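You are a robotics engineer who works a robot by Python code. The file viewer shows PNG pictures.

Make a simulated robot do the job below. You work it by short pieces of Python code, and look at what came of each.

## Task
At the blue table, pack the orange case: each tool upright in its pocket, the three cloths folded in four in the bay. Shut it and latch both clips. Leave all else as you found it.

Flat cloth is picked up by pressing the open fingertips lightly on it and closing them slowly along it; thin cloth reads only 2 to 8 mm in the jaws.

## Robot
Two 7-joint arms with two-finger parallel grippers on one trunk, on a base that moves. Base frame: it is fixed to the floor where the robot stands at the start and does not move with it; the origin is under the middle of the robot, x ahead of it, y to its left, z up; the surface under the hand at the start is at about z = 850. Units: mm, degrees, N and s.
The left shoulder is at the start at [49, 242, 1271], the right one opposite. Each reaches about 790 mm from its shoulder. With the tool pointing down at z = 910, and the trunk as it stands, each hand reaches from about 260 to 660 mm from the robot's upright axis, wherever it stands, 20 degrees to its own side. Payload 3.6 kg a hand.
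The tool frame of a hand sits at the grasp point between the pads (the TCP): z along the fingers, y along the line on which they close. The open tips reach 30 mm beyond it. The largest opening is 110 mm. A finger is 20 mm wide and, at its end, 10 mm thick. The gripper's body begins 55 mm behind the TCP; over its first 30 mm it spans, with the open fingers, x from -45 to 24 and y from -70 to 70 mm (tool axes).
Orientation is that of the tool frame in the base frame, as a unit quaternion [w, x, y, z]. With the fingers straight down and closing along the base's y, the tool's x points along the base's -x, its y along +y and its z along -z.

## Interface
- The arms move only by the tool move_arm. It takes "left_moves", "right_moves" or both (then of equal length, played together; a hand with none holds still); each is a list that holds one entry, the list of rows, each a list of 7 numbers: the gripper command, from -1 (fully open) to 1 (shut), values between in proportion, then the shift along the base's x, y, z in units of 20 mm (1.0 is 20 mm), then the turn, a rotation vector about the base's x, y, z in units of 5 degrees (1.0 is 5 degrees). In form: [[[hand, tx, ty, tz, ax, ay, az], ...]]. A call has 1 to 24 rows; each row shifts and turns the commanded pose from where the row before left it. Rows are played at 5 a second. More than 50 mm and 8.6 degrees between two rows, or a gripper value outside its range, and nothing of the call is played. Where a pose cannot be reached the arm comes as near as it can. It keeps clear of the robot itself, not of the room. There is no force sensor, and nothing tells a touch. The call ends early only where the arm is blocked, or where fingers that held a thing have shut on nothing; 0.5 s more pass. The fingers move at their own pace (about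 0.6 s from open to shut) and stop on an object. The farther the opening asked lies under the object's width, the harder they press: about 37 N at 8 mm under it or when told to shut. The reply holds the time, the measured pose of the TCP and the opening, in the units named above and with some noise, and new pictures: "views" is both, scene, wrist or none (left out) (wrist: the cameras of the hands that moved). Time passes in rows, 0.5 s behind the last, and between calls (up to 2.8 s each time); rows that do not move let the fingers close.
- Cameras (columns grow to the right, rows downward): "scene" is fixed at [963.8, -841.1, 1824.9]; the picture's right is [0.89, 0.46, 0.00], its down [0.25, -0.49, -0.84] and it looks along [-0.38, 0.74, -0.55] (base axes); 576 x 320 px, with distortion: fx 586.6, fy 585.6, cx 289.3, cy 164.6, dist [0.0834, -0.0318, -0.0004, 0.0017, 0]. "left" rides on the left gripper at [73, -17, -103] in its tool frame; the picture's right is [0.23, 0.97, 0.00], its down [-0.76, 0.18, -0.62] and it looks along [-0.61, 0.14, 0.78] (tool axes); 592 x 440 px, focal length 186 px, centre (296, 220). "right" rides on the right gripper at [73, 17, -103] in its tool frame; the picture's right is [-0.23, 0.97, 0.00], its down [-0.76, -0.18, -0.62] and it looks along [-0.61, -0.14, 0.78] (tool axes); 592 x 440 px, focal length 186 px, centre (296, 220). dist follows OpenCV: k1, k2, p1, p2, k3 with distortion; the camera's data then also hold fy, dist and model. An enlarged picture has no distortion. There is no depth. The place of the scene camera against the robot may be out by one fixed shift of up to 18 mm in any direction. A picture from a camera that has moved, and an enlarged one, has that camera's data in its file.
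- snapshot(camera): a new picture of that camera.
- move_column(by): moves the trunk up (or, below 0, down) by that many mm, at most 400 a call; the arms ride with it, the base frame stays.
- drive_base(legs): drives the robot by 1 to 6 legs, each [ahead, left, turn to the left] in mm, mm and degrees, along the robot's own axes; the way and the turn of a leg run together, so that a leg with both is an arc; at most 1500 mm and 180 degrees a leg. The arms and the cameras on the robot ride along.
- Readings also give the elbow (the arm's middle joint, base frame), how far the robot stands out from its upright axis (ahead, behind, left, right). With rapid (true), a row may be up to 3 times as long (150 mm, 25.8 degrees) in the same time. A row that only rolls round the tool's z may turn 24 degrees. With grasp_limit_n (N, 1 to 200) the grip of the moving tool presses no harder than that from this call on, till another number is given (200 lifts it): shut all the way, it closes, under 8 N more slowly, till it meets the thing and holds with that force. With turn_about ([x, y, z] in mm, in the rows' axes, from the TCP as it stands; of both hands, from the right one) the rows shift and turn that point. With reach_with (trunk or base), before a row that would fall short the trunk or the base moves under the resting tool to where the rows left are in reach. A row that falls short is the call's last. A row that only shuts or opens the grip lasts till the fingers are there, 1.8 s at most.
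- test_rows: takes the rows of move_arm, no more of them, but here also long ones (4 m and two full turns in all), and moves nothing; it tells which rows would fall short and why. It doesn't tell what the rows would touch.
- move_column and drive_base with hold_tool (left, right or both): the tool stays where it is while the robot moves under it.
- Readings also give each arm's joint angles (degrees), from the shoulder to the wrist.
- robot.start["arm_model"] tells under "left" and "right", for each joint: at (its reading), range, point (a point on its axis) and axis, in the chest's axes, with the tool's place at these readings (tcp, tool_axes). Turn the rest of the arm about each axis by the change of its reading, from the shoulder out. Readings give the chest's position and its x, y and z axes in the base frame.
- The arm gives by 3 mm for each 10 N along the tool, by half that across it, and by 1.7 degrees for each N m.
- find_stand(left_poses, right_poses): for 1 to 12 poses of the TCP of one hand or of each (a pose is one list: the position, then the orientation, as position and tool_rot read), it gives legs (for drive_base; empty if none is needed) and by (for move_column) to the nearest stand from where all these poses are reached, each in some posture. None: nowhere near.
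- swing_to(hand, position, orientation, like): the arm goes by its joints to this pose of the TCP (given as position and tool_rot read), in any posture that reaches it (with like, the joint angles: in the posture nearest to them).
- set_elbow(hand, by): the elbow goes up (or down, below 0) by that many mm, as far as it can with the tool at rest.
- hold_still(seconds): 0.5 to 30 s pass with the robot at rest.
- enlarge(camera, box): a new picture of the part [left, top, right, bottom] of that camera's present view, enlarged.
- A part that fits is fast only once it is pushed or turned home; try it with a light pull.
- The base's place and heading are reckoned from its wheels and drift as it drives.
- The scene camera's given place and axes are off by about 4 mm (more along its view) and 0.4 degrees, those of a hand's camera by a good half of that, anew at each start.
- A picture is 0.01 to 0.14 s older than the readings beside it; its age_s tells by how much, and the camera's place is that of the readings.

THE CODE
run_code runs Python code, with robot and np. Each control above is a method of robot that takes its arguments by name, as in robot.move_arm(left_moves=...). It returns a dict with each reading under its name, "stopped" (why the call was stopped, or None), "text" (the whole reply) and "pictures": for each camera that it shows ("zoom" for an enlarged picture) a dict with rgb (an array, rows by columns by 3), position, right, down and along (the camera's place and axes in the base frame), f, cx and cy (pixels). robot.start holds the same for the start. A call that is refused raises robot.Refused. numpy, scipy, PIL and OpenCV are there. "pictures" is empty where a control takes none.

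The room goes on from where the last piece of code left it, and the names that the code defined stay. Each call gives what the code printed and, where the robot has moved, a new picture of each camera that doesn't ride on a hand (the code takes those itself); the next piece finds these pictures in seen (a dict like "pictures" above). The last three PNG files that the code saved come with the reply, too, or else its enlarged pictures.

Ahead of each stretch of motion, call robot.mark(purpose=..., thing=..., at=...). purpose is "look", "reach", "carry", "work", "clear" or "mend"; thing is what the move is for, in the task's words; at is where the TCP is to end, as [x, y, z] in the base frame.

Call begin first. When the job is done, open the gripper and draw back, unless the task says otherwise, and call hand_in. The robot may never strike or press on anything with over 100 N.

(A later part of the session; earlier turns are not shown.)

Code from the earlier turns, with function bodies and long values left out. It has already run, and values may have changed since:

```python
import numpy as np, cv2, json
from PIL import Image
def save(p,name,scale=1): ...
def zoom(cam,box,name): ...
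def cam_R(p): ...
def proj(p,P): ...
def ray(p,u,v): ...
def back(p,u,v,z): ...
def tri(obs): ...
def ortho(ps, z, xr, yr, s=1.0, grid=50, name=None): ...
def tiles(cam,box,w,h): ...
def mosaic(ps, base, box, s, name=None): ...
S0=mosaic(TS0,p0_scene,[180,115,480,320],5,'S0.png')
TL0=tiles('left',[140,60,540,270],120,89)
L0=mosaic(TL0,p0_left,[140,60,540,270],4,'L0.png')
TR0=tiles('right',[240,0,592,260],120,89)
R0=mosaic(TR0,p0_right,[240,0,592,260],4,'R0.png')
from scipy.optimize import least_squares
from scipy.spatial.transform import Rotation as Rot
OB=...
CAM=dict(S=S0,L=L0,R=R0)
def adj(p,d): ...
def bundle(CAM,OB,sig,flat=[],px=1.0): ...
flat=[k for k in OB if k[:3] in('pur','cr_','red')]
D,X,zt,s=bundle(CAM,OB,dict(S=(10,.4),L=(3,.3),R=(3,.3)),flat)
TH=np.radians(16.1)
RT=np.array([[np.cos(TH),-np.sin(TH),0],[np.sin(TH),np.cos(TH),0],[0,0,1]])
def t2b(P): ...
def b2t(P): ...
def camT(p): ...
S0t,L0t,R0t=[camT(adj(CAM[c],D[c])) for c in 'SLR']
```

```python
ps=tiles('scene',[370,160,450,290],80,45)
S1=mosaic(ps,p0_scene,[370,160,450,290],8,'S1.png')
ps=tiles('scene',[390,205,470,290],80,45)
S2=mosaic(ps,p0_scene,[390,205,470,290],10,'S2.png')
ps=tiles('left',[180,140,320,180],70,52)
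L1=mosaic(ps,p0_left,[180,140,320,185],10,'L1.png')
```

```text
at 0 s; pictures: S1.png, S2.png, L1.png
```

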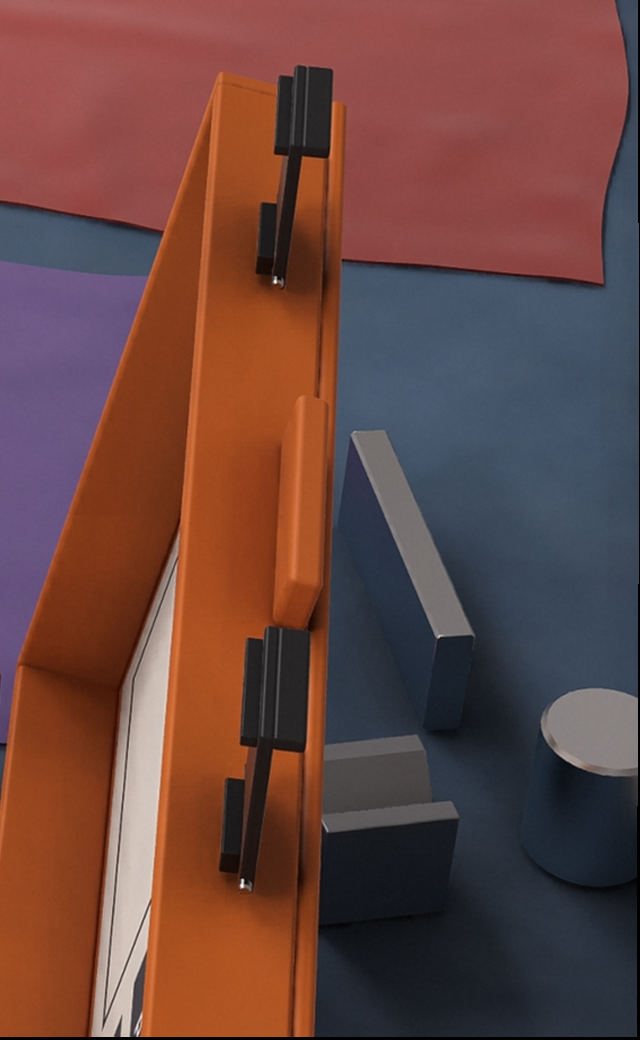

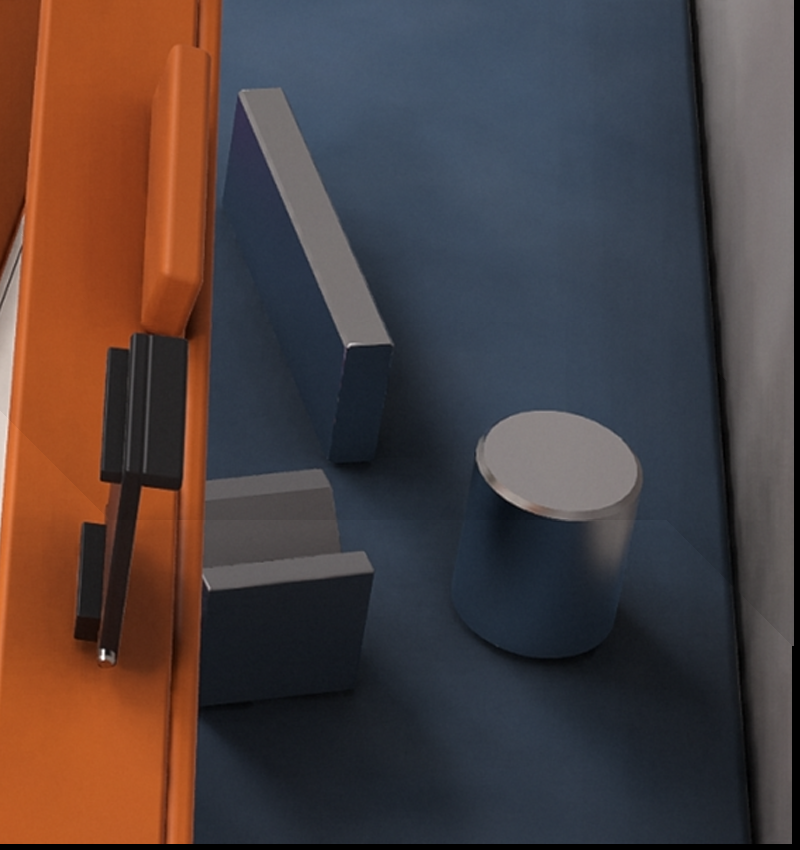

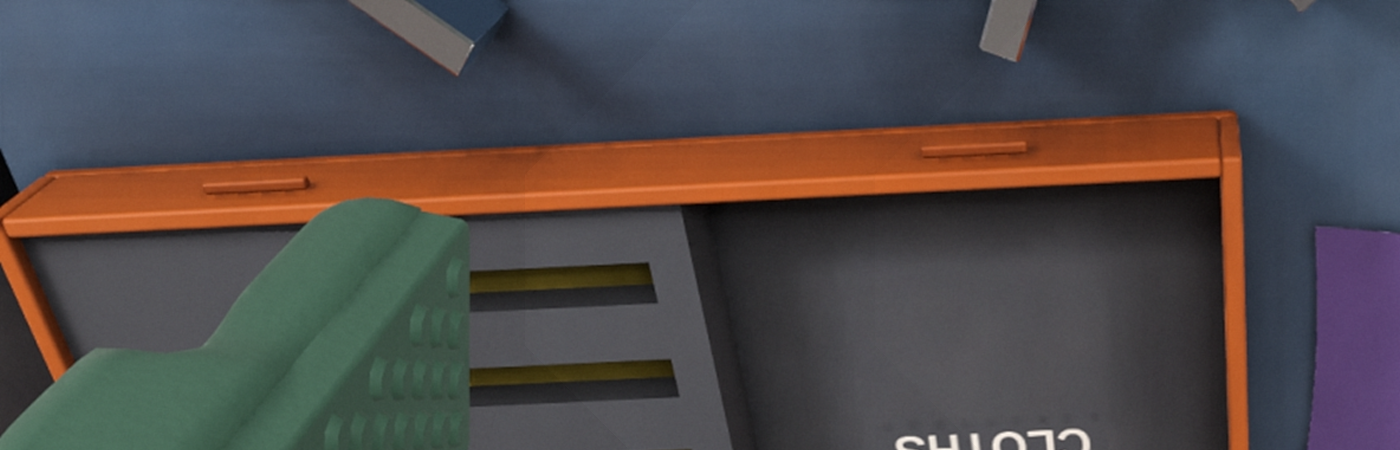

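```python
def backp(p,u,v,ax,val):
    d=ray(p,u,v); o=p['position']; return o+d*(val-o[ax])/d[ax]
for n,uv,v in [('lid top left front',(1088,271),-6),('lid top left back',(1165,290),-6),('right front',(1042,898),-384),('right back',(1144,930),-384),('bot left front',(961,640),-6),('rim fl',(950,647),-6)]:
    print(n,backp(S0t,*uv,1,v).round(1))
S1t=camT(adj(S1,D['S']));S2t=camT(adj(S2,D['S']))
for n,uv,v in [('pinR',(245,886),-322),('clipR tip',(305,750),-319),('clipR tip2',(265,738),-319),('clipR far',(308,630),-289),('pinL',(278,283),-103),('clipL tip',(329,156),-100),('handle near',(318,585),-235),('handle far',(326,400),-155)]:
    print(n,backp(S1t,*uv,1,v).round(1))
print('D top',[back(S2t,*uv,890).round(1) for uv in [(240,90),(281,88),(393,343),(346,346)]])
print('D bot',[back(S2t,*uv,854).round(1) for uv in [(331,462),(372,461)]])
print('V bot',[back(S2t,*uv,854).round(1) for uv in [(354,689),(200,706)]])
for z in (886,890,894): print('V top',z,[back(S2t,*uv,z).round(1) for uv in [(374,572),(366,552),(210,590),(203,570),(330,487),(321,469)]])
print('cyl bot',[back(S2t,*uv,854).round(1) for uv in [(540,658),(454,600),(620,615)]])
for z in (896,900,904): print('cyl top',z,[back(S2t,*uv,z).round(1) for uv in [(559,464),(476,458),(642,472),(555,410),(562,519)]])
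print('D from left',[back(L0t,*uv,890).round(1) for uv in [(712,712),(714,720),(810,697),(809,689)]])
print(S0t['position'])
```

```text
lid top left front [ 724.9   -6.  1117.5]
lid top left back [ 758.2   -6.  1112. ]
right front [ 726.3 -384.  1123.3]
right back [ 759.6 -384.  1115.5]
bot left front [687.   -6.  902.4]
rim fl [682.2  -6.  897.2]
pinR [ 743.6 -322.  1120.8]
clipR tip [ 752.  -319.  1158.1]
clipR tip2 [ 743.6 -319.  1160. ]
clipR far [ 751.  -289.  1165.3]
pinL [ 743.1 -103.  1120.7]
clipL tip [ 751.4 -100.  1158.6]
handle near [ 755.1 -235.  1133.7]
handle far [ 755.7 -155.  1125.4]
D top [array([782.5, 140.9, 890. ]), array([792.8, 143.7, 890. ]), array([820.8,  48.5, 890. ]), array([809.7,  45.2, 890. ])]
D bot [array([810.6,  44.1, 854. ]), array([820.4,  46.4, 854. ])]
V bot [array([816.5, -34.6, 854. ]), array([781.5, -47.2, 854. ])]
V top 886 [array([817.1, -29.3, 886. ]), array([815.2, -22.8, 886. ]), array([780.1, -42.7, 886. ]), array([778.3, -36.3, 886. ]), array([806.8,  -1.9, 886. ]), array([804.7,   4.1, 886. ])]
V top 890 [array([816.6, -33.8, 890. ]), array([814.7, -27.3, 890. ]), array([779.7, -47.1, 890. ]), array([778. , -40.7, 890. ]), array([806.4,  -6.4, 890. ]), array([ 8.043e+02, -5.000e-01,  8.900e+02])]
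V top 894 [array([816.1, -38.2, 894. ]), array([814.2, -31.8, 894. ]), array([779.4, -51.5, 894. ]), array([777.7, -45.1, 894. ]), array([805.9, -11. , 894. ]), array([803.8,  -5.1, 894. ])]
cyl bot [array([859.3, -15.7, 854. ]), array([8.396e+02, 4.000e-01, 8.540e+02]), array([878.1,   2.8, 854. ])]
cyl top 896 [array([858.1,   5.1, 896. ]), array([839.1,   3.5, 896. ]), array([877.,   6., 896.]), array([857.6,  24.2, 896. ]), array([858.3, -14. , 896. ])]
cyl top 900 [array([8.574e+02, 4.000e-01, 9.000e+02]), array([838.5,  -1.2, 900. ]), array([876.2,   1.3, 900. ]), array([856.9,  19.5, 900. ]), array([857.7, -18.6, 900. ])]
cyl top 904 [array([856.7,  -4.3, 904. ]), array([837.9,  -5.9, 904. ]), array([875.5,  -3.3, 904. ]), array([856.2,  14.7, 904. ]), array([857. , -23.2, 904. ])]
D from left [array([809.4,  43.9, 890. ]), array([821. ,  46.3, 890. ]), array([792.7, 142.5, 890. ]), array([781.6, 140.3, 890. ])]
[  701.82598413 -1076.09526066  1822.30812889]
at 0 s; pictures: none, as the robot has not moved
```

```python
ps=tiles('scene',[60,0,260,180],110,61)
S3=mosaic(ps,p0_scene,[60,0,260,180],6)
S3a=adj(S3,D['S'])
def q2R(q): return Rot.from_quat([q[1],q[2],q[3],q[0]]).as_matrix()
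def R2q(R):
    q=Rot.from_matrix(R).as_quat(); return [q[3],q[0],q[1],q[2]]
im=S3['rgb'].copy()
for h in ['left','right']:
    P=np.array(robot.start[h+'_position']);R=q2R(robot.start[h+'_tool_rot'])
    def pt(x): return tuple(np.round(proj(S3a,P+R@np.array(x,float))[0]).astype(int))
    for z in (-55,-85):
        c=[(-45,-70,z),(24,-70,z),(24,70,z),(-45,70,z)]
        for i in range(4): cv2.line(im,pt(c[i]),pt(c[(i+1)%4]),(255,255,0),1)
    for y in (-55,55):
        cv2.line(im,pt((-10,y,30)),pt((10,y,30)),(255,0,0),1)
    cv2.circle(im,pt((73,17 if h=='right' else -17,-103)),4,(255,0,0),1)
    cv2.circle(im,pt((0,0,-190)),4,(255,0,0),1)
    cv2.circle(im,pt((0,0,0)),4,(255,0,0),1)
Image.fromarray(im).save('S3.png')
ps=tiles('left',[0,60,150,200],75,56)
L3=mosaic(ps,p0_left,[0,60,150,200],6,'L3.png')
```

```text
at 0 s; pictures: S3.png, L3.png
```

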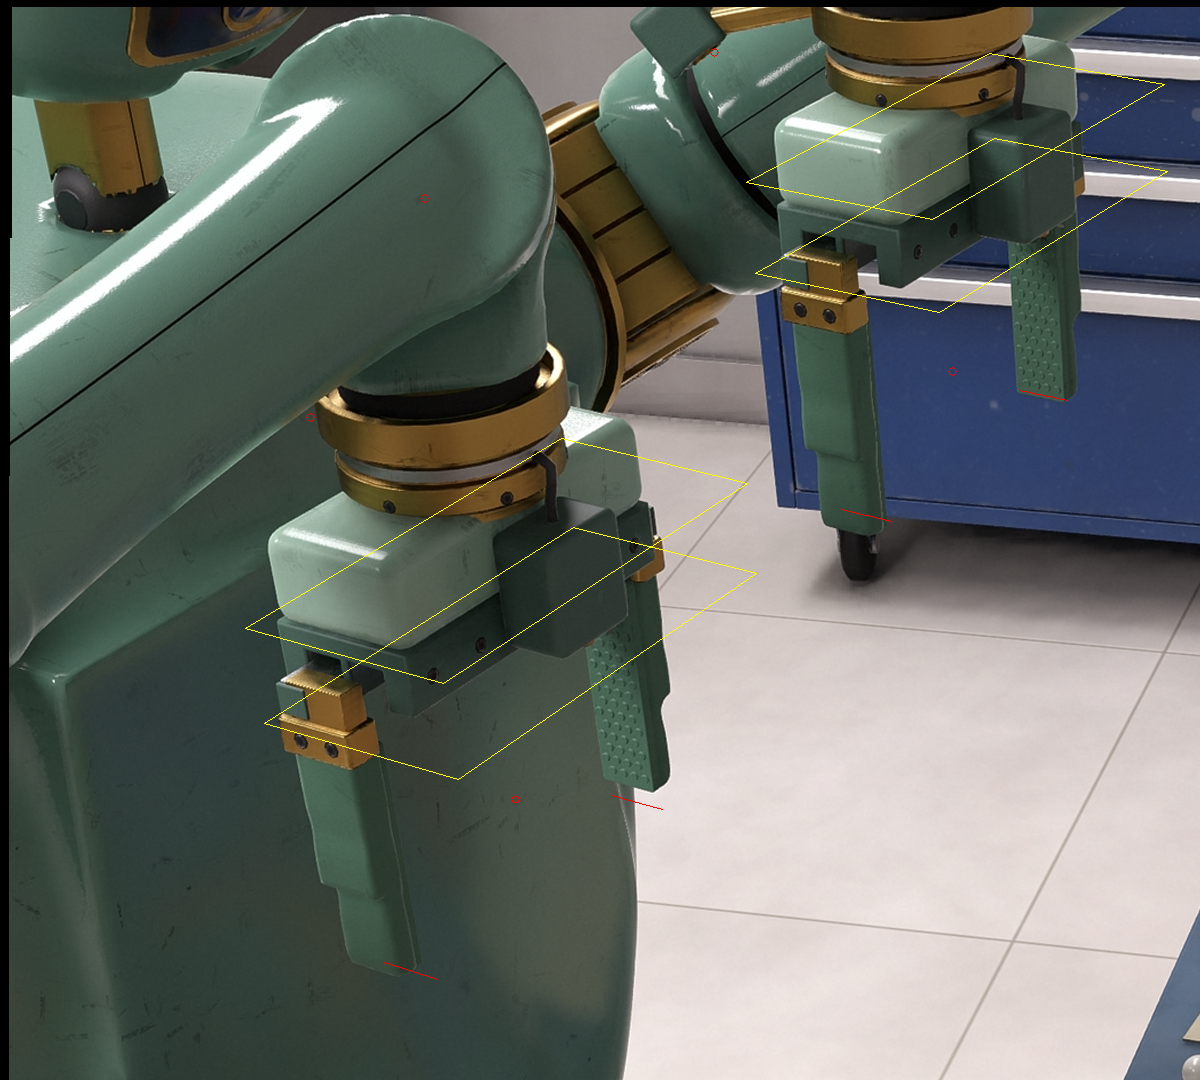

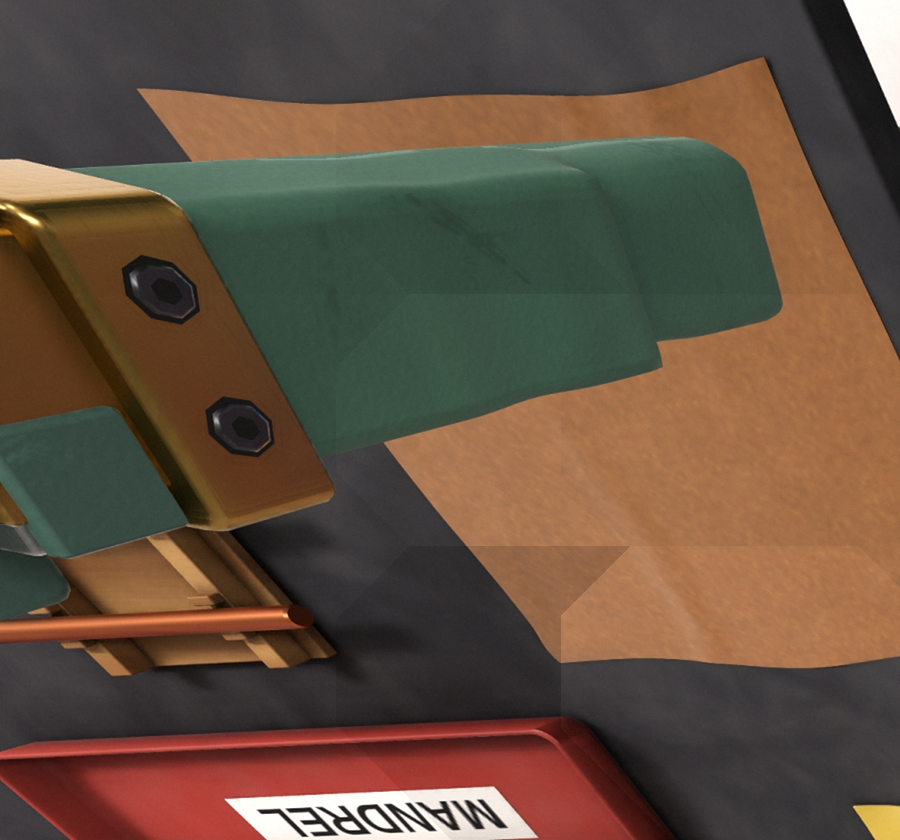

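```python
ps=tiles('scene',[0,0,260,320],200,111)
S4=mosaic(ps,p0_scene,[0,0,260,320],3.5)
S4a=adj(S4,D['S']); im=S4['rgb'].copy()
def pt(P): return tuple(np.round(proj(S4a,P)[0]).astype(int))
for z in range(400,1400,100):
    for r,col in ((100,(255,255,0)),(150,(255,0,0))):
        c=[pt((r*np.cos(a),r*np.sin(a),z)) for a in np.linspace(0,2*np.pi,40)]
        if z%200==0 or r==100: cv2.polylines(im,[np.array(c)],False,col,1)
    cv2.putText(im,str(z),pt((0,0,z)),0,0.5,(255,255,255),1); cv2.circle(im,pt((0,0,z)),3,(255,255,255),-1)
Image.fromarray(im).save('S4.png')
def Rz(a): return Rot.from_euler('z',a,degrees=True).as_matrix()
def Ry(a): return Rot.from_euler('y',a,degrees=True).as_matrix()
def Rx(a): return Rot.from_euler('x',a,degrees=True).as_matrix()
RD=np.diag([-1.,1,-1])
def ori(yaw,tilt=0,roll=0):
    # table frame. yaw 0: camera toward the robot, closing along v. tilt>0: wrist leans to the camera's side
    return Rz(yaw)@Ry(-tilt)@Rx(roll)@RD
def poseb(P,R): return list(t2b(P).round(1))+list(np.round(R2q(RT@R),4))
print(ori(0,30))
for nm,L,R_ in [('cyl vertical',[poseb((858,2,910),ori(-90))],None),
   ('cyl tilt',[poseb((845,10,905),ori(-45,30))],None),
   ('V2',[poseb((790,-6,900),ori(-82,35))],None),
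   ('V2+place',[poseb((790,-6,900),ori(-82,35)),poseb((625,-207,925),ori(0,35))],None),
   ('red',[poseb((860,530,880),ori(0,0))],[poseb((860,300,880),ori(0,0))])]:
    kw={}
    if L: kw['left_poses']=L
    if R_: kw['right_poses']=R_
    try:
        r=robot.find_stand(**kw); print(nm,r['text'])
    except robot.Refused as e: print(nm,'refused',e)
```

```text
[[-0.8660254  0.         0.5      ]
 [ 0.         1.         0.       ]
 [-0.5        0.        -0.8660254]]
cyl vertical legs: [[225.0, -75.0, 0.0], [0.0, 0.0, -15.0]]
by: -100.0
cyl tilt legs: [[225.0, -75.0, 0.0]]
by: -100.0
V2 legs: [[75.0, 0.0, 0.0], [0.0, 0.0, -15.0]]
by: -200.0
V2+place legs: [[75.0, 0.0, 0.0], [0.0, 0.0, -15.0]]
by: -200.0
red legs: None
by: None
at 0 s; pictures: scene, S4.png
```

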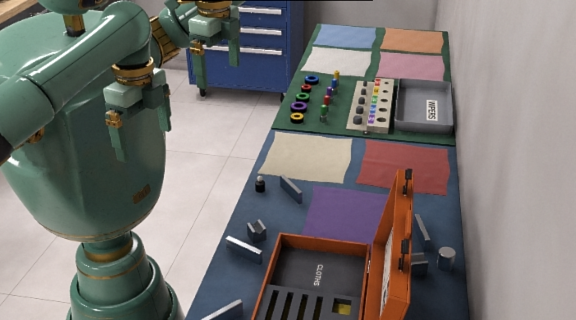

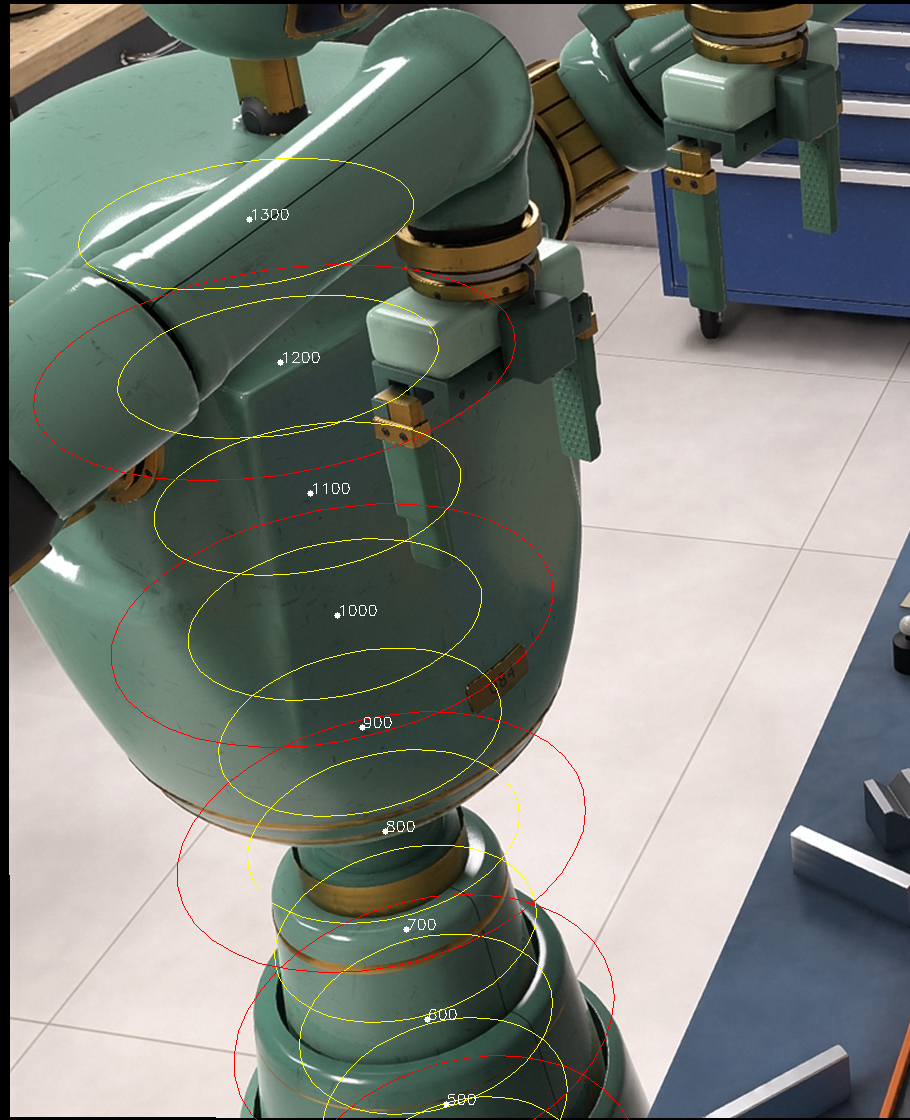

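```python
AM=robot.start['arm_model']
def fk(h,q,full=False):
    m=AM[h]; R=np.eye(3); t=np.zeros(3); ax=[];pts=[]
    for i in range(7):
        a=np.array(m['axis'][i]);a=a/np.linalg.norm(a);p=np.array(m['point'][i])
        ax.append(R@a);pts.append(R@p+t)
        Ri=Rot.from_rotvec(a*np.radians(q[i]-m['at'][i])).as_matrix()
        t=R@(p-Ri@p)+t; R=R@Ri
    P=R@np.array(m['tcp'])+t; Rt=R@np.array(m['tool_axes']).T
    return (P,Rt,np.array(ax),np.array(pts)) if full else (P,Rt)
def chestT(u,v,hd,dz=0,pitch=4.7):
    Rc=Rz(hd)@Ry(pitch); return np.array([u,v,909+dz])+Rc@np.array([0,0,364.]),Rc
def ik(h,P,R,ch,q0,it=60,w=0.02):
    c,Rc=ch; Pc=Rc.T@(np.asarray(P,float)-c); Rl=Rc.T@R
    rg=np.array(AM[h]['range']); q=np.array(q0,float); mid=rg.mean(1); half=(rg[:,1]-rg[:,0])/2
    for k in range(it):
        p,r,ax,pts=fk(h,q,True)
        e=np.r_[(Pc-p)/300,Rot.from_matrix(Rl@r.T).as_rotvec()]
        J=np.vstack([np.cross(ax,p-pts).T/300,ax.T])
        Jp=J.T@np.linalg.inv(J@J.T+1e-3*np.eye(6))
        n=-w*((q-mid)/half)**5*3
        dq=Jp@e+(np.eye(7)-Jp@J)@n
        s=np.abs(dq).max()
        if s>0.25: dq*=0.25/s
        q=np.clip(q+np.degrees(dq),rg[:,0]+2,rg[:,1]-2)
        if np.linalg.norm(e)<1e-3 and k>15: break
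    p,r,ax,pts=fk(h,q,True)
    return q,np.linalg.norm(Pc-p),np.degrees(np.linalg.norm(Rot.from_matrix(Rl@r.T).as_rotvec())),pts@Rc.T+c
def simpath(h,poses,ch,q0,names=None):
    q=np.array(q0,float); p,r=fk(h,q); p=ch[1]@p+ch[0]; r=ch[1]@r
    for i,(P,R) in enumerate(poses):
        rv=Rot.from_matrix(R@r.T).as_rotvec(); worst=0
        for s in np.linspace(0,1,6)[1:]:
            q,ep,er,pts=ik(h,p+(np.array(P)-p)*s,Rot.from_rotvec(rv*s).as_matrix()@r,ch,q,it=25)
            worst=max(worst,ep)
        p=np.array(P,float);r=R
        print(h[0],names[i] if names else i,q.round(0),'err %.0f %.0f worst %.0f'%(ep,er,worst),'elb',pts[3].round(0),'reach %.0f'%np.linalg.norm(pts[5]-pts[1]))
    return q
qL=robot.start['left_joint angles'];qR=robot.start['right_joint angles']
for st in [(70,-110,-10,0),(100,-120,-16,0)]:
    ch=chestT(*st); print(st)
    simpath('left',[((448,212,905),ori(-138)),((559,-239,927),ori(-90)),((360,215,905),ori(-60)),((640,-338,927),ori(-60)),((398,15,905),ori(-50)),((640,-271,927),ori(-90)),((387,-56,905),ori(-22)),((527,-239,927),ori(-90))],ch,qL,'A slot ball pb V1 pv B slot'.split())
    simpath('right',[((395,-265,905),ori(49)),((495,-239,927),ori(90)),((387,-56,905),ori(158)),((527,-239,927),ori(90)),((398,15,905),ori(130)),((640,-271,927),ori(90))],ch,qR,'C slot B slot V1 pv'.split())
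```

```text
(70, -110, -10, 0)
l A [ 122.   69. -145.  115. -101.   62. -170.] err 96 118 worst 96 elb [ 335.  377. 1308.] reach 374
l slot [  93.   -9. -124.   56.  -91.   72. -170.] err 1 49 worst 92 elb [ 447.   -4. 1246.] reach 557
l ball [  91.   90. -130.  135. -145.   71. -170.] err 0 25 worst 8 elb [ 233.  424. 1250.] reach 282
l pb [  82.  -21. -121.    7.  -87.   86. -170.] err 115 58 worst 115 elb [ 405.  -61. 1192.] reach 602
l V1 [  98.   37. -134.  129. -135.   66. -139.] err 0 0 worst 1 elb [ 448.  243. 1266.] reach 313
l pv [  85.  -16. -121.   23.  -89.   82. -170.] err 42 77 worst 42 elb [ 424.  -38. 1208.] reach 600
l B [  93.   25. -126.  124. -133.   71. -106.] err 0 0 worst 1 elb [ 467.  177. 1246.] reach 336
l slot [  96.   -8. -125.   66.  -92.   69. -170.] err 0 40 worst 0 elb [ 451.    2. 1259.] reach 535
r C [  96.   21. -127.  114. -124.   66. -160.] err 0 0 worst 0 elb [ 355. -499. 1260.] reach 375
r slot [ 105.    6. -135.   92.  -92.   55. -170.] err 0 49 worst 0 elb [ 380. -424. 1308.] reach 460
r B [ 104.  -21. -132.   90.  -92.   52. -170.] err 13 89 worst 13 elb [ 378. -276. 1296.] reach 466
r slot [ 102.    6. -131.   83.  -91.   60. -170.] err 0 57 worst 1 elb [ 382. -421. 1290.] reach 490
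r V1 [  95.  -21. -127.   74.  -95.   64. -170.] err 75 77 worst 75 elb [ 378. -274. 1256.] reach 516
r pv [  88.   -3. -122.   37.  -90.   78. -170.] err 2 95 worst 5 elb [ 386. -369. 1221.] reach 588
(100, -120, -16, 0)
l A [  93.   95. -128.  129. -137.   71. -170.] err 4 110 worst 27 elb [ 297.  401. 1253.] reach 311
l slot [  99.    1. -128.   77.  -92.   64. -170.] err 0 32 worst 128 elb [ 510.   -3. 1278.] reach 506
l ball [  28.  102.  -82.  141. -151.   55. -170.] err 0 10 worst 2 elb [ 289.  401. 1305.] reach 256
l pb [  84.  -16. -119.   21.  -92.   83. -170.] err 45 41 worst 45 elb [ 457.  -87. 1203.] reach 600
l V1 [  94.   47. -136.  139. -149.   73. -133.] err 0 0 worst 0 elb [ 491.  244. 1246.] reach 268
l pv [  89.   -8. -122.   40.  -91.   78. -170.] err 1 61 worst 1 elb [ 486.  -49. 1225.] reach 583
l B [  90.   32. -127.  134. -145.   77.  -98.] err 0 0 worst 0 elb [ 517.  165. 1229.] reach 291
l slot [ 101.    1. -129.   84.  -94.   61. -170.] err 0 24 worst 0 elb [ 509.   -5. 1287.] reach 485
r C [  96.   14. -127.  115. -124.   66. -158.] err 0 0 worst 0 elb [ 364. -500. 1262.] reach 374
r slot [ 105.   -1. -133.   92.  -92.   55. -170.] err 0 47 worst 0 elb [ 386. -426. 1309.] reach 459
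r B [ 103.  -21. -130.   89.  -93.   54. -170.] err 56 95 worst 56 elb [ 389. -316. 1291.] reach 467
r slot [ 102.   -1. -130.   83.  -91.   60. -170.] err 0 56 worst 17 elb [ 388. -425. 1291.] reach 488
r V1 [  95.  -21. -126.   76.  -97.   65. -170.] err 125 80 worst 125 elb [ 390. -315. 1255.] reach 510
r pv [  89.   -9. -122.   39.  -90.   78. -170.] err 2 93 worst 59 elb [ 390. -377. 1223.] reach 585
at 0 s; pictures: none, as the robot has not moved
```

```python
for st in [(75,-130,-16,0),(90,-160,-10,0)]:
    ch=chestT(*st); print(st)
    simpath('left',[((450,100,1100),ori(70)),((448,212,905),ori(132)),((559,-239,927),ori(90)),((360,215,905),ori(120)),((640,-338,927),ori(120,-15)),((398,15,905),ori(126)),((640,-271,927),ori(90))],ch,qL,'via A slot ball pb V1 pv'.split())
    simpath('right',[((400,-265,1100),ori(-70)),((395,-265,905),ori(-131)),((495,-239,927),ori(-90)),((387,-56,905),ori(-22)),((527,-239,927),ori(-90))],ch,qR,'via C slot B slot'.split())
for st in [(140,-130,-16,-60),(150,-130,-25,0)]:
    ch=chestT(*st); print(st)
    simpath('left',[((450,100,1100),ori(70)),((801,94,905),ori(106)),((591,-239,927),ori(90)),((845,15,910),ori(135,-25)),((545,-338,927),ori(135,-25)),((790,-6,900),ori(100,-35)),((625,-207,925),ori(180,-35))],ch,qL,'via D slot cyl pc V2 pv'.split())
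```

```text
(75, -130, -16, 0)
l via [ 107.   83.  -99.  140. -122.  112.  -74.] err 0 0 worst 0 elb [ 335.  366. 1280.] reach 262
l A [  64.   93.  -98.  123. -131.   68.  -13.] err 0 0 worst 0 elb [ 286.  387. 1259.] reach 336
l slot [  84.   10. -103.   73. -122.   87.  -34.] err 0 0 worst 0 elb [ 489.   28. 1204.] reach 518
l ball [  61.  102. -107.  137. -144.   61.  -14.] err 0 0 worst 0 elb [ 239.  398. 1284.] reach 276
l pb [  78.  -11.  -94.   29. -117.   72.  -23.] err 0 0 worst 0 elb [ 441.  -77. 1184.] reach 596
l V1 [  81.   57. -117.  135. -149.   83.   25.] err 0 0 worst 0 elb [ 431.  278. 1211.] reach 283
l pv [  82.   -9. -106.   27. -109.   87.  -62.] err 0 0 worst 0 elb [ 451.  -68. 1198.] reach 597
r via [ 107.   21.  -99.  117. -111.   97.  -61.] err 0 0 worst 0 elb [ 316. -539. 1330.] reach 362
r C [  84.   17. -113.  109. -132.   82.    8.] err 0 0 worst 0 elb [ 324. -523. 1204.] reach 398
r slot [  89.    6. -112.   84. -116.   79.  -48.] err 0 0 worst 0 elb [ 354. -465. 1231.] reach 485
r B [  83.  -20. -114.   82. -122.   82.  -92.] err 0 0 worst 0 elb [ 357. -324. 1201.] reach 493
r slot [  86.    3. -107.   74. -118.   84.  -57.] err 0 0 worst 0 elb [ 355. -451. 1214.] reach 514
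(90, -160, -10, 0)
l via [ 108.   80. -100.  138. -122.  111.  -79.] err 0 0 worst 0 elb [ 311.  354. 1284.] reach 272
l A [  66.   89.  -97.  120. -130.   70.  -20.] err 0 0 worst 0 elb [ 263.  371. 1250.] reach 350
l slot [  84.    7. -104.   75. -122.   87.  -35.] err 0 0 worst 0 elb [ 484.   26. 1205.] reach 512
l ball [  64.  100. -107.  134. -140.   63.  -23.] err 0 0 worst 0 elb [ 208.  382. 1276.] reach 290
l pb [  78.  -12.  -95.   35. -118.   72.  -21.] err 0 0 worst 0 elb [ 446.  -72. 1184.] reach 590
l V1 [  82.   56. -118.  135. -148.   82.   20.] err 0 0 worst 0 elb [ 406.  279. 1213.] reach 285
l pv [  83.  -11. -106.   33. -110.   86.  -61.] err 0 0 worst 0 elb [ 455.  -65. 1200.] reach 592
r via [ 107.   23.  -98.  124. -112.   98.  -50.] err 0 0 worst 0 elb [ 369. -550. 1328.] reach 335
r C [  84.   19. -114.  115. -136.   83.   19.] err 0 0 worst 0 elb [ 375. -533. 1203.] reach 374
r slot [  90.    9. -113.   92. -118.   78.  -37.] err 0 0 worst 0 elb [ 398. -485. 1236.] reach 459
r B [  83.  -20. -114.   83. -122.   82.  -84.] err 0 0 worst 0 elb [ 391. -325. 1202.] reach 488
r slot [  87.    8. -108.   84. -120.   83.  -46.] err 0 0 worst 0 elb [ 397. -477. 1218.] reach 487
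(140, -130, -16, -60)
l via [ 116.   87.  -88.  142. -113.  125.  -73.] err 37 8 worst 37 elb [ 378.  376. 1227.] reach 252
l D [  86.   42.  -98.   55. -114.   89.  -72.] err 0 0 worst 0 elb [ 543.  203. 1168.] reach 559
l slot [  92.   12. -104.   86. -118.   90.  -26.] err 0 0 worst 0 elb [ 563.   40. 1189.] reach 479
l cyl [  81.   42.  -90.   60. -105.   61.  -30.] err 0 0 worst 0 elb [ 539.  203. 1150.] reach 550
l pc [  92.    2. -108.   94. -140.   75.   53.] err 0 0 worst 0 elb [ 550.  -12. 1187.] reach 452
l V2 [ 79.  47. -93.  64. -77.  60. -78.] err 0 0 worst 0 elb [ 527.  228. 1146.] reach 540
l pv [  97.   13. -117.  104. -156.   93.   91.] err 0 0 worst 0 elb [ 564.   46. 1212.] reach 416
(150, -130, -25, 0)
l via [  97.  115.  -85.  142. -121.  114.  -75.] err 97 20 worst 97 elb [ 328.  380. 1268.] reach 252
l D [  74.   58.  -92.   66. -116.   81.  -63.] err 0 0 worst 29 elb [ 563.  219. 1203.] reach 534
l slot [  84.   24. -104.   94. -127.   87.  -17.] err 0 0 worst 0 elb [ 602.   36. 1207.] reach 452
l cyl [  70.   57.  -88.   70. -106.   51.  -22.] err 0 0 worst 0 elb [ 562.  216. 1191.] reach 526
l pc [  84.   11. -109.   99. -153.   77.   61.] err 0 0 worst 0 elb [ 587.  -29. 1201.] reach 434
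l V2 [ 70.  60. -94.  71. -70.  47. -79.] err 0 0 worst 0 elb [ 553.  232. 1193.] reach 522
l pv [  96.   17. -130.  108. -159.   88.  108.] err 0 0 worst 16 elb [ 603.    2. 1261.] reach 400
at 0 s; pictures: none, as the robot has not moved
```

```python
pl=camT(adj(p0_left,D['L']));pr=camT(adj(p0_right,D['R']))
TL1=tiles('left',[130,0,560,110],150,110)
TL1=[camT(adj(p,D['L'])) for p in TL1]
_=ortho(TL1,0,(-100,700),(-900,900),0.8,grid=100,name='O1.png')
_=ortho(R0t,0,(-100,700),(-900,900),0.8,grid=100,name='O2.png')
_=ortho(pr,100,(-100,700),(-900,900),0.8,grid=100,name='O3.png')
```

```text
at 0 s; pictures: O1.png, O2.png, O3.png
```

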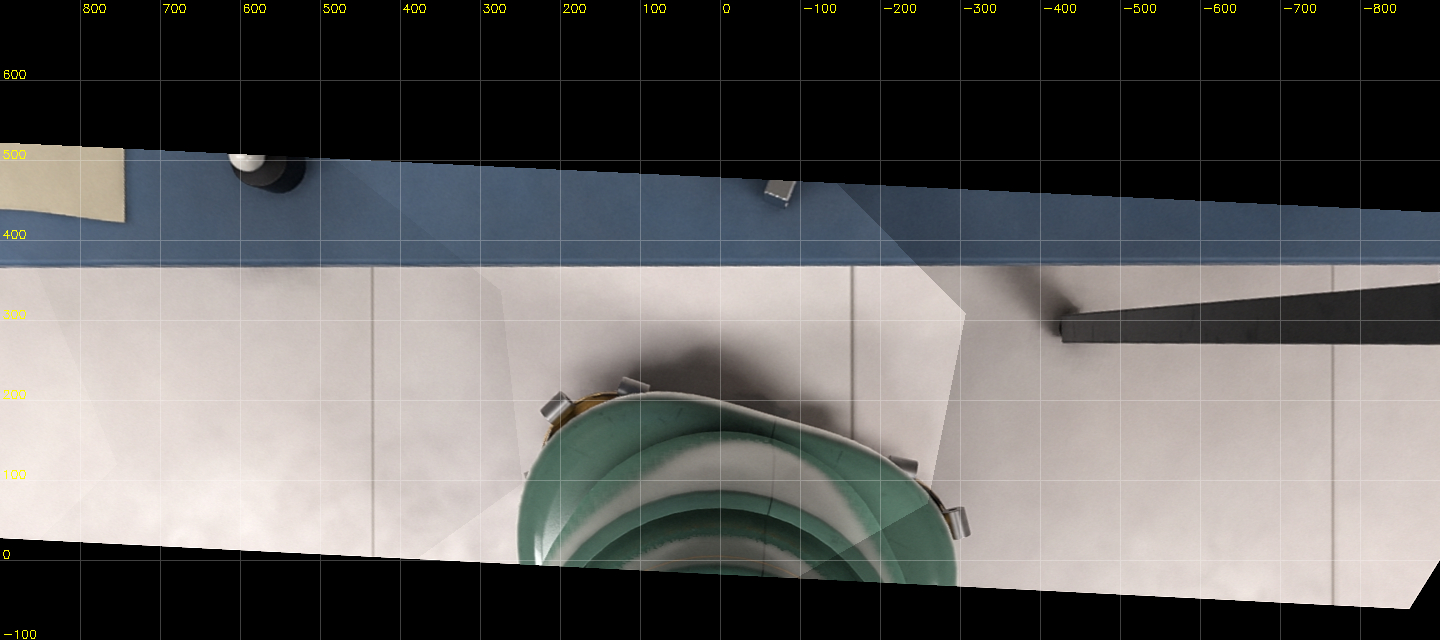

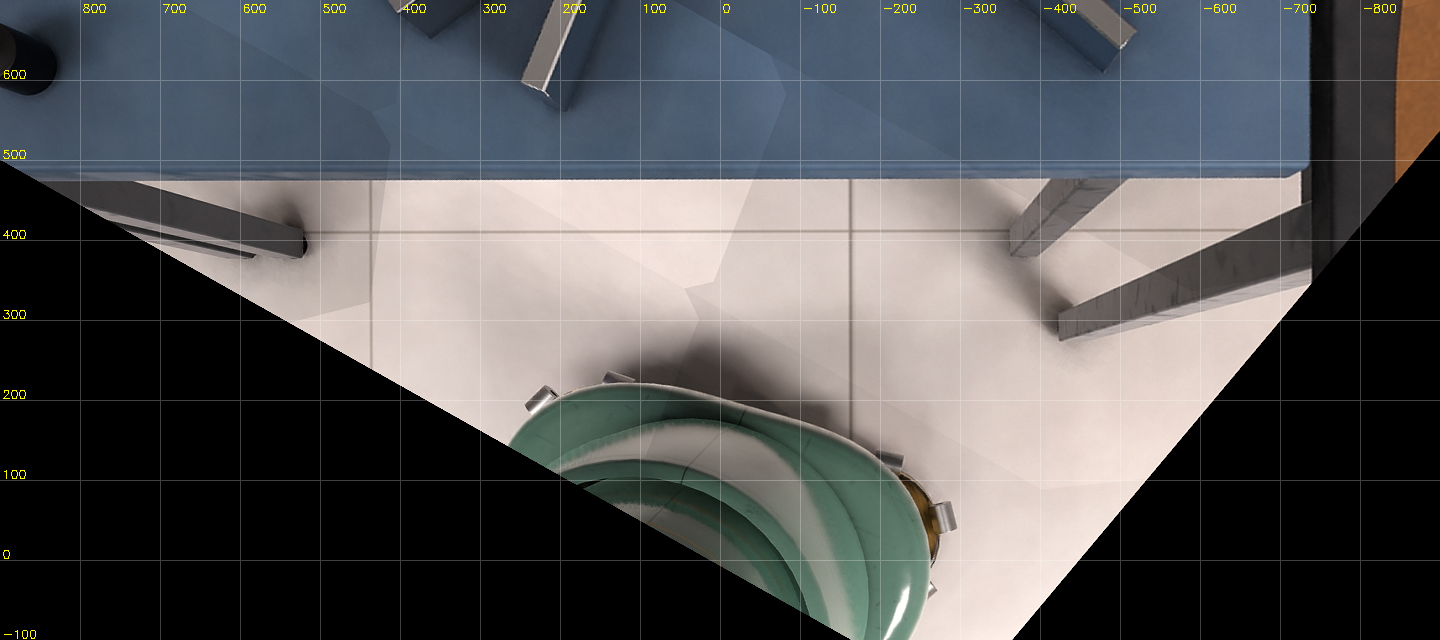

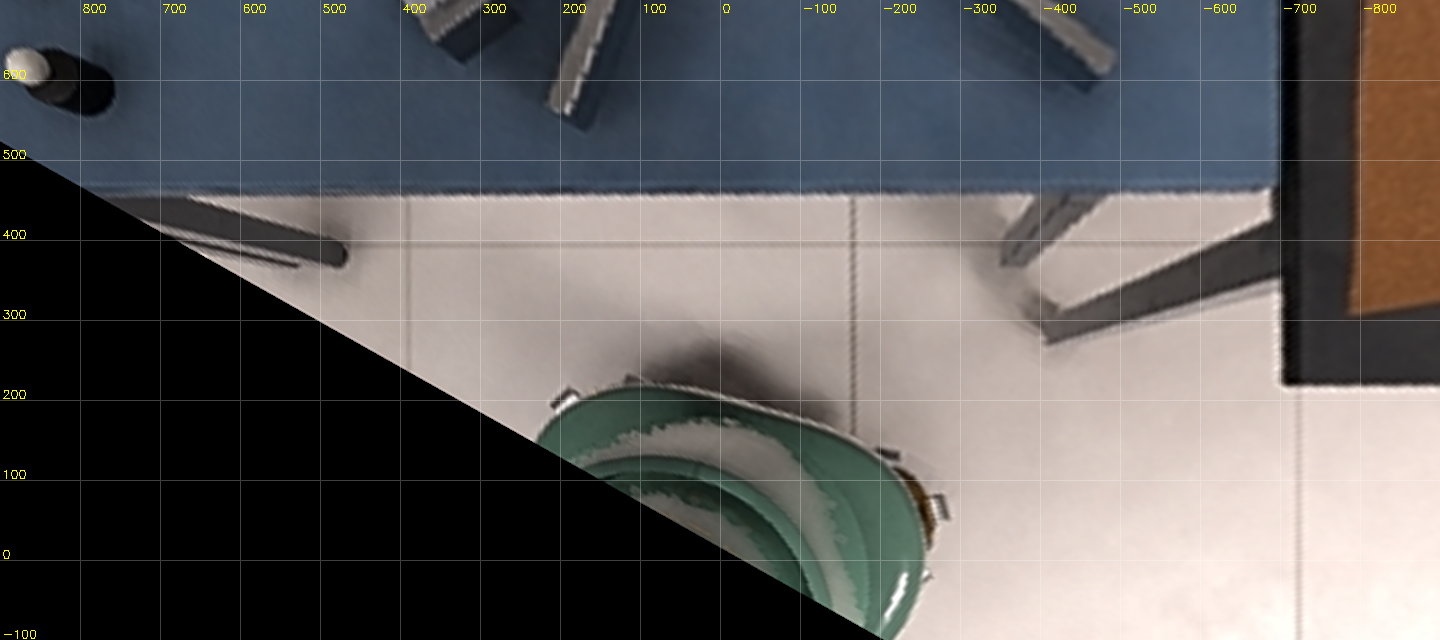

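```python
ST={'r':robot.start}
def upd(r):
    if 'left_position' in r: ST['r']=r
    return r
def cur(h):
    r=ST['r']; return b2t(r[h+'_position']), RT.T@q2R(r[h+'_tool_rot'])
def yawtilt(R):
    M=R@RD.T; a=Rot.from_matrix(M).as_euler('ZYX',degrees=True); return np.round([a[0],-a[1],a[2]],1)
def show(hs=('left','right')):
    r=ST['r']
    for h in hs:
        P,R=cur(h); print(h,P.round(1),yawtilt(R),'open',r[h+'_opening'],'q',np.round(r[h+'_joint angles']),'elb',b2t(r[h+'_elbow']).round(0))
    print('t',r['t'],'stopped',r['stopped'],'chest',b2t(r['chest position']).round(0))
def g_of(o): return float(np.clip(1-2*o/110,-1,1))
GR={'left':110.,'right':110.}
from scipy.ndimage import gaussian_filter1d
def plan(h,wps,v=42,w=8.0,n=None,round_=0.7,ease=True,start=None):
    """wps: list of (P,R,opening[,speed]); returns absolute samples"""
    P0,R0_=start if start is not None else cur(h)
    Ps=[np.array(P0,float)];Rs=[R0_];Os=[GR[h]];T=[0.]
    for wp in wps:
        P=np.array(wp[0],float);R=Rs[-1] if wp[1] is None else wp[1];o=Os[-1] if wp[2] is None else wp[2]
        vv=wp[3] if len(wp)>3 else v
        d=max(np.linalg.norm(P-Ps[-1])/vv,np.degrees(Rot.from_matrix(R@Rs[-1].T).magnitude())/w,1e-3)
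        Ps.append(P);Rs.append(R);Os.append(o);T.append(T[-1]+d)
    T=np.array(T);k=20;pad=2*round_ if ease else 0
    ts=np.arange(-pad-3,T[-1]+pad+3,1/k)
    qs=[Rot.from_matrix(R).as_quat() for R in Rs]
    from scipy.spatial.transform import Slerp
    sl=Slerp(T,Rot.from_quat(qs)); Q=sl(np.clip(ts,0,T[-1])).as_quat()
    for i in range(1,len(Q)):
        if Q[i]@Q[i-1]<0: Q[i]*=-1
    Xs=np.stack([np.interp(ts,T,np.array(Ps)[:,j]) for j in range(3)]+[np.interp(ts,T,Os)],1)
    A=np.hstack([Xs,Q])
    if round_>0: A=gaussian_filter1d(A,round_*k,axis=0,mode='nearest',truncate=2.0)
    N=n or int(np.ceil(T[-1]+2*pad*0.7))
    tt=np.linspace(-pad*0.7,T[-1]+pad*0.7,N+1)[1:]
    B=np.stack([np.interp(tt,ts,A[:,j]) for j in range(8)],1)
    B[-1]=np.r_[Ps[-1],Os[-1],Q[-1]]
    return [(P0,R0_,GR[h])]+[(b[:3],Rot.from_quat(b[4:]).as_matrix(),b[3]) for b in B]
def torows(S):
    rows=[]
    for a,b in zip(S[:-1],S[1:]):
        rv=np.degrees(Rot.from_matrix(b[1]@a[1].T).as_rotvec())
        rows.append([g_of(b[2])]+[float(x) for x in t2b(b[0]-a[0])/20]+[float(x) for x in t2b(rv)/5])
    return rows
def mkrows(L=None,R=None,**kw):
    pl={h:plan(h,w_,**kw) for h,w_ in (('left',L),('right',R)) if w_}
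    n=max(len(s)-1 for s in pl.values())
    kw2=dict(kw);kw2['n']=n
    pl={h:plan(h,w_,**kw2) for h,w_ in (('left',L),('right',R)) if w_}
    return {h:torows(s) for h,s in pl.items()},pl
def test(L=None,R=None,**kw):
    rows,pl=mkrows(L,R,**kw); n=len(list(rows.values())[0])
    if n>24:
        kw['n']=24; rows,pl=mkrows(L,R,**kw)
    r=robot.test_rows(**{h+'_moves':[x] for h,x in rows.items()}); print(n,'rows:',r['text']); return r
def play(rows,**mk):
    n=len(list(rows.values())[0]); parts=int(np.ceil(n/24)); idx=np.linspace(0,n,parts+1).round().astype(int)
    for a,b in zip(idx[:-1],idx[1:]):
        r=upd(robot.move_arm(**{h+'_moves':[x[a:b]] for h,x in rows.items()},**mk))
        for h,x in rows.items(): GR[h]=(1-x[b-1][0])*55
        if r['stopped']: print('STOPPED',r['stopped'],r['text']); break
    return r
def go(L=None,R=None,mk={},**kw):
    rows,pl=mkrows(L,R,**kw)
    r=play(rows,**mk); show([h for h in rows]); return r
def grip(h,o,n=1,**mk):
    hs=[h] if isinstance(h,str) else h
    r=play({x:[[g_of(o),0,0,0,0,0,0]]*n for x in hs},**mk); show(hs); return r
def mark(p,thing,P): robot.mark(purpose=p,thing=thing,at=[float(x) for x in t2b(P).round(0)])
def base_t():
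    x,y,hd=ST['r']['robot x, y, heading']; p=b2t((x,y,0)); return p[0],p[1],hd-16.1
def drive_to(u,v,hd=None):
    u0,v0,h0=base_t(); d=Rz(-h0)@np.array([u-u0,v-v0,0]); 
    dh=0 if hd is None else hd-h0
    if abs(dh)>0.5:
        a=np.radians(dh); V=np.array([[np.sin(a),-(1-np.cos(a))],[1-np.cos(a),np.sin(a)]])/a
        d=np.r_[np.linalg.solve(V,d[:2]),0]
    else: dh=0
    r=upd(robot.drive_base(legs=[[float(d[0]),float(d[1]),float(dh)]])); print(r['stopped'],np.round(base_t(),1)); return r
mark('reach','parallel (tool)',(395,-265,980))
r=drive_to(85,-110); print(r['text']); show()
wL=[((450,100,1150),ori(70),80),((448,212,985),ori(132),40)]
wR=[((390,-300,1130),ori(-65),80),((395,-265,985),ori(-131.3),40)]
test(wL,wR)
```

```text
None [  84.  -115.3  -16.3]
t: 2.5
left_position: [447.6, -10.1, 1340.2]
left_tool_rot: [0.0, 0.0, 1.0, -0.004]
left_opening: 110.0
left_joint angles: [130.8, 25.3, -82.6, 102.6, -98.5, 129.0, -142.3]
left_elbow: [396.0, 263.8, 1447.0]
right_position: [428.6, -228.6, 1282.3]
right_tool_rot: [-0.003, -0.003, 1.0, -0.001]
right_opening: 110.0
right_joint angles: [123.0, 39.7, -80.2, 120.1, -101.6, 127.6, -140.0]
right_elbow: [385.1, -503.9, 1398.1]
trunk travel left (down, up): [-386.0, 378.0]
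robot x, y, heading: [112.7, -87.5, -0.2]
stands out: [400.0, 320.0, 410.0, 480.0]
chest position: [140.4, -84.6, 1272.1]
chest axes: [[0.9966, -0.0014, -0.0818], [0.0014, 1.0, -0.0001], [0.0818, 0.0, 0.9966]]
left [ 427.2 -133.8 1340.2] [-16.1  -0.   -0.5] open 110.0 q [ 131.   25.  -83.  103.  -98.  129. -142.] elb [ 454.  144. 1447.]
right [ 348.4 -338.5 1282.3] [-15.8  -0.3  -0.1] open 110.0 q [ 123.   40.  -80.  120. -102.  128. -140.] elb [ 230. -591. 1398.]
t 2.5 stopped None chest [ 111. -120. 1272.]
21 rows: every row is in reach
at 3 s; pictures: scene
```

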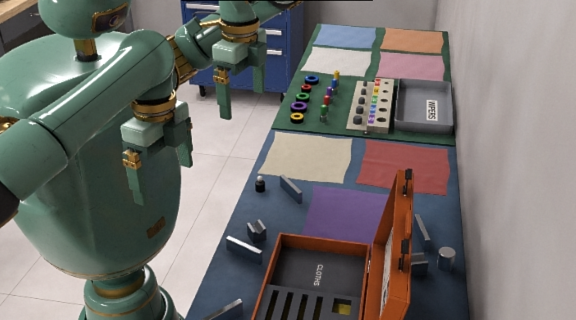

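```python
def shot(cam,box=None,s=3,name=None):
    p=robot.snapshot(camera=cam)['pictures'][cam]
    H,W=p['rgb'].shape[:2]
    if box is None: box=[0,0,W,H]
    w=min(W/s,box[2]-box[0]);h=min(w*H/W,box[3]-box[1])
    if s>1:
        ps=tiles(cam,box,int(w),int(h)); m=mosaic(ps,p,box,s,name)
    else:
        m=p
        if name: save(p,name)
    if cam=='scene': m=adj(m,D['S'])
    m=camT(m); m['box']=box; m['s']=s
    m['tcp']={h:cur(h) for h in ('left','right')}
    return m
La=shot('left',[100,40,560,300],3); Ra=shot('right',[100,0,592,300],3)
mark('reach','parallel (tool)',(395,-265,985))
go(wL,wR)
Rb=shot('right',[100,20,500,300],3.5,'R.png'); Lb=shot('left',[60,0,592,300],2.8,'L.png')
```

```text
left [448.5 212.4 984.8] [131.9  -0.3   0. ] open 41.6 q [  89.  100. -107.  134. -131.   87.  -21.] elb [ 259.  413. 1265.]
right [ 394.5 -264.3  984.6] [-131.3    0.     0.3] open 40.0 q [  75.   25.  -88.  119. -146.  113.   -9.] elb [ 300. -538. 1172.]
t 7.1 stopped None chest [ 112. -120. 1272.]
at 7 s; pictures: scene, R.png, L.png
```

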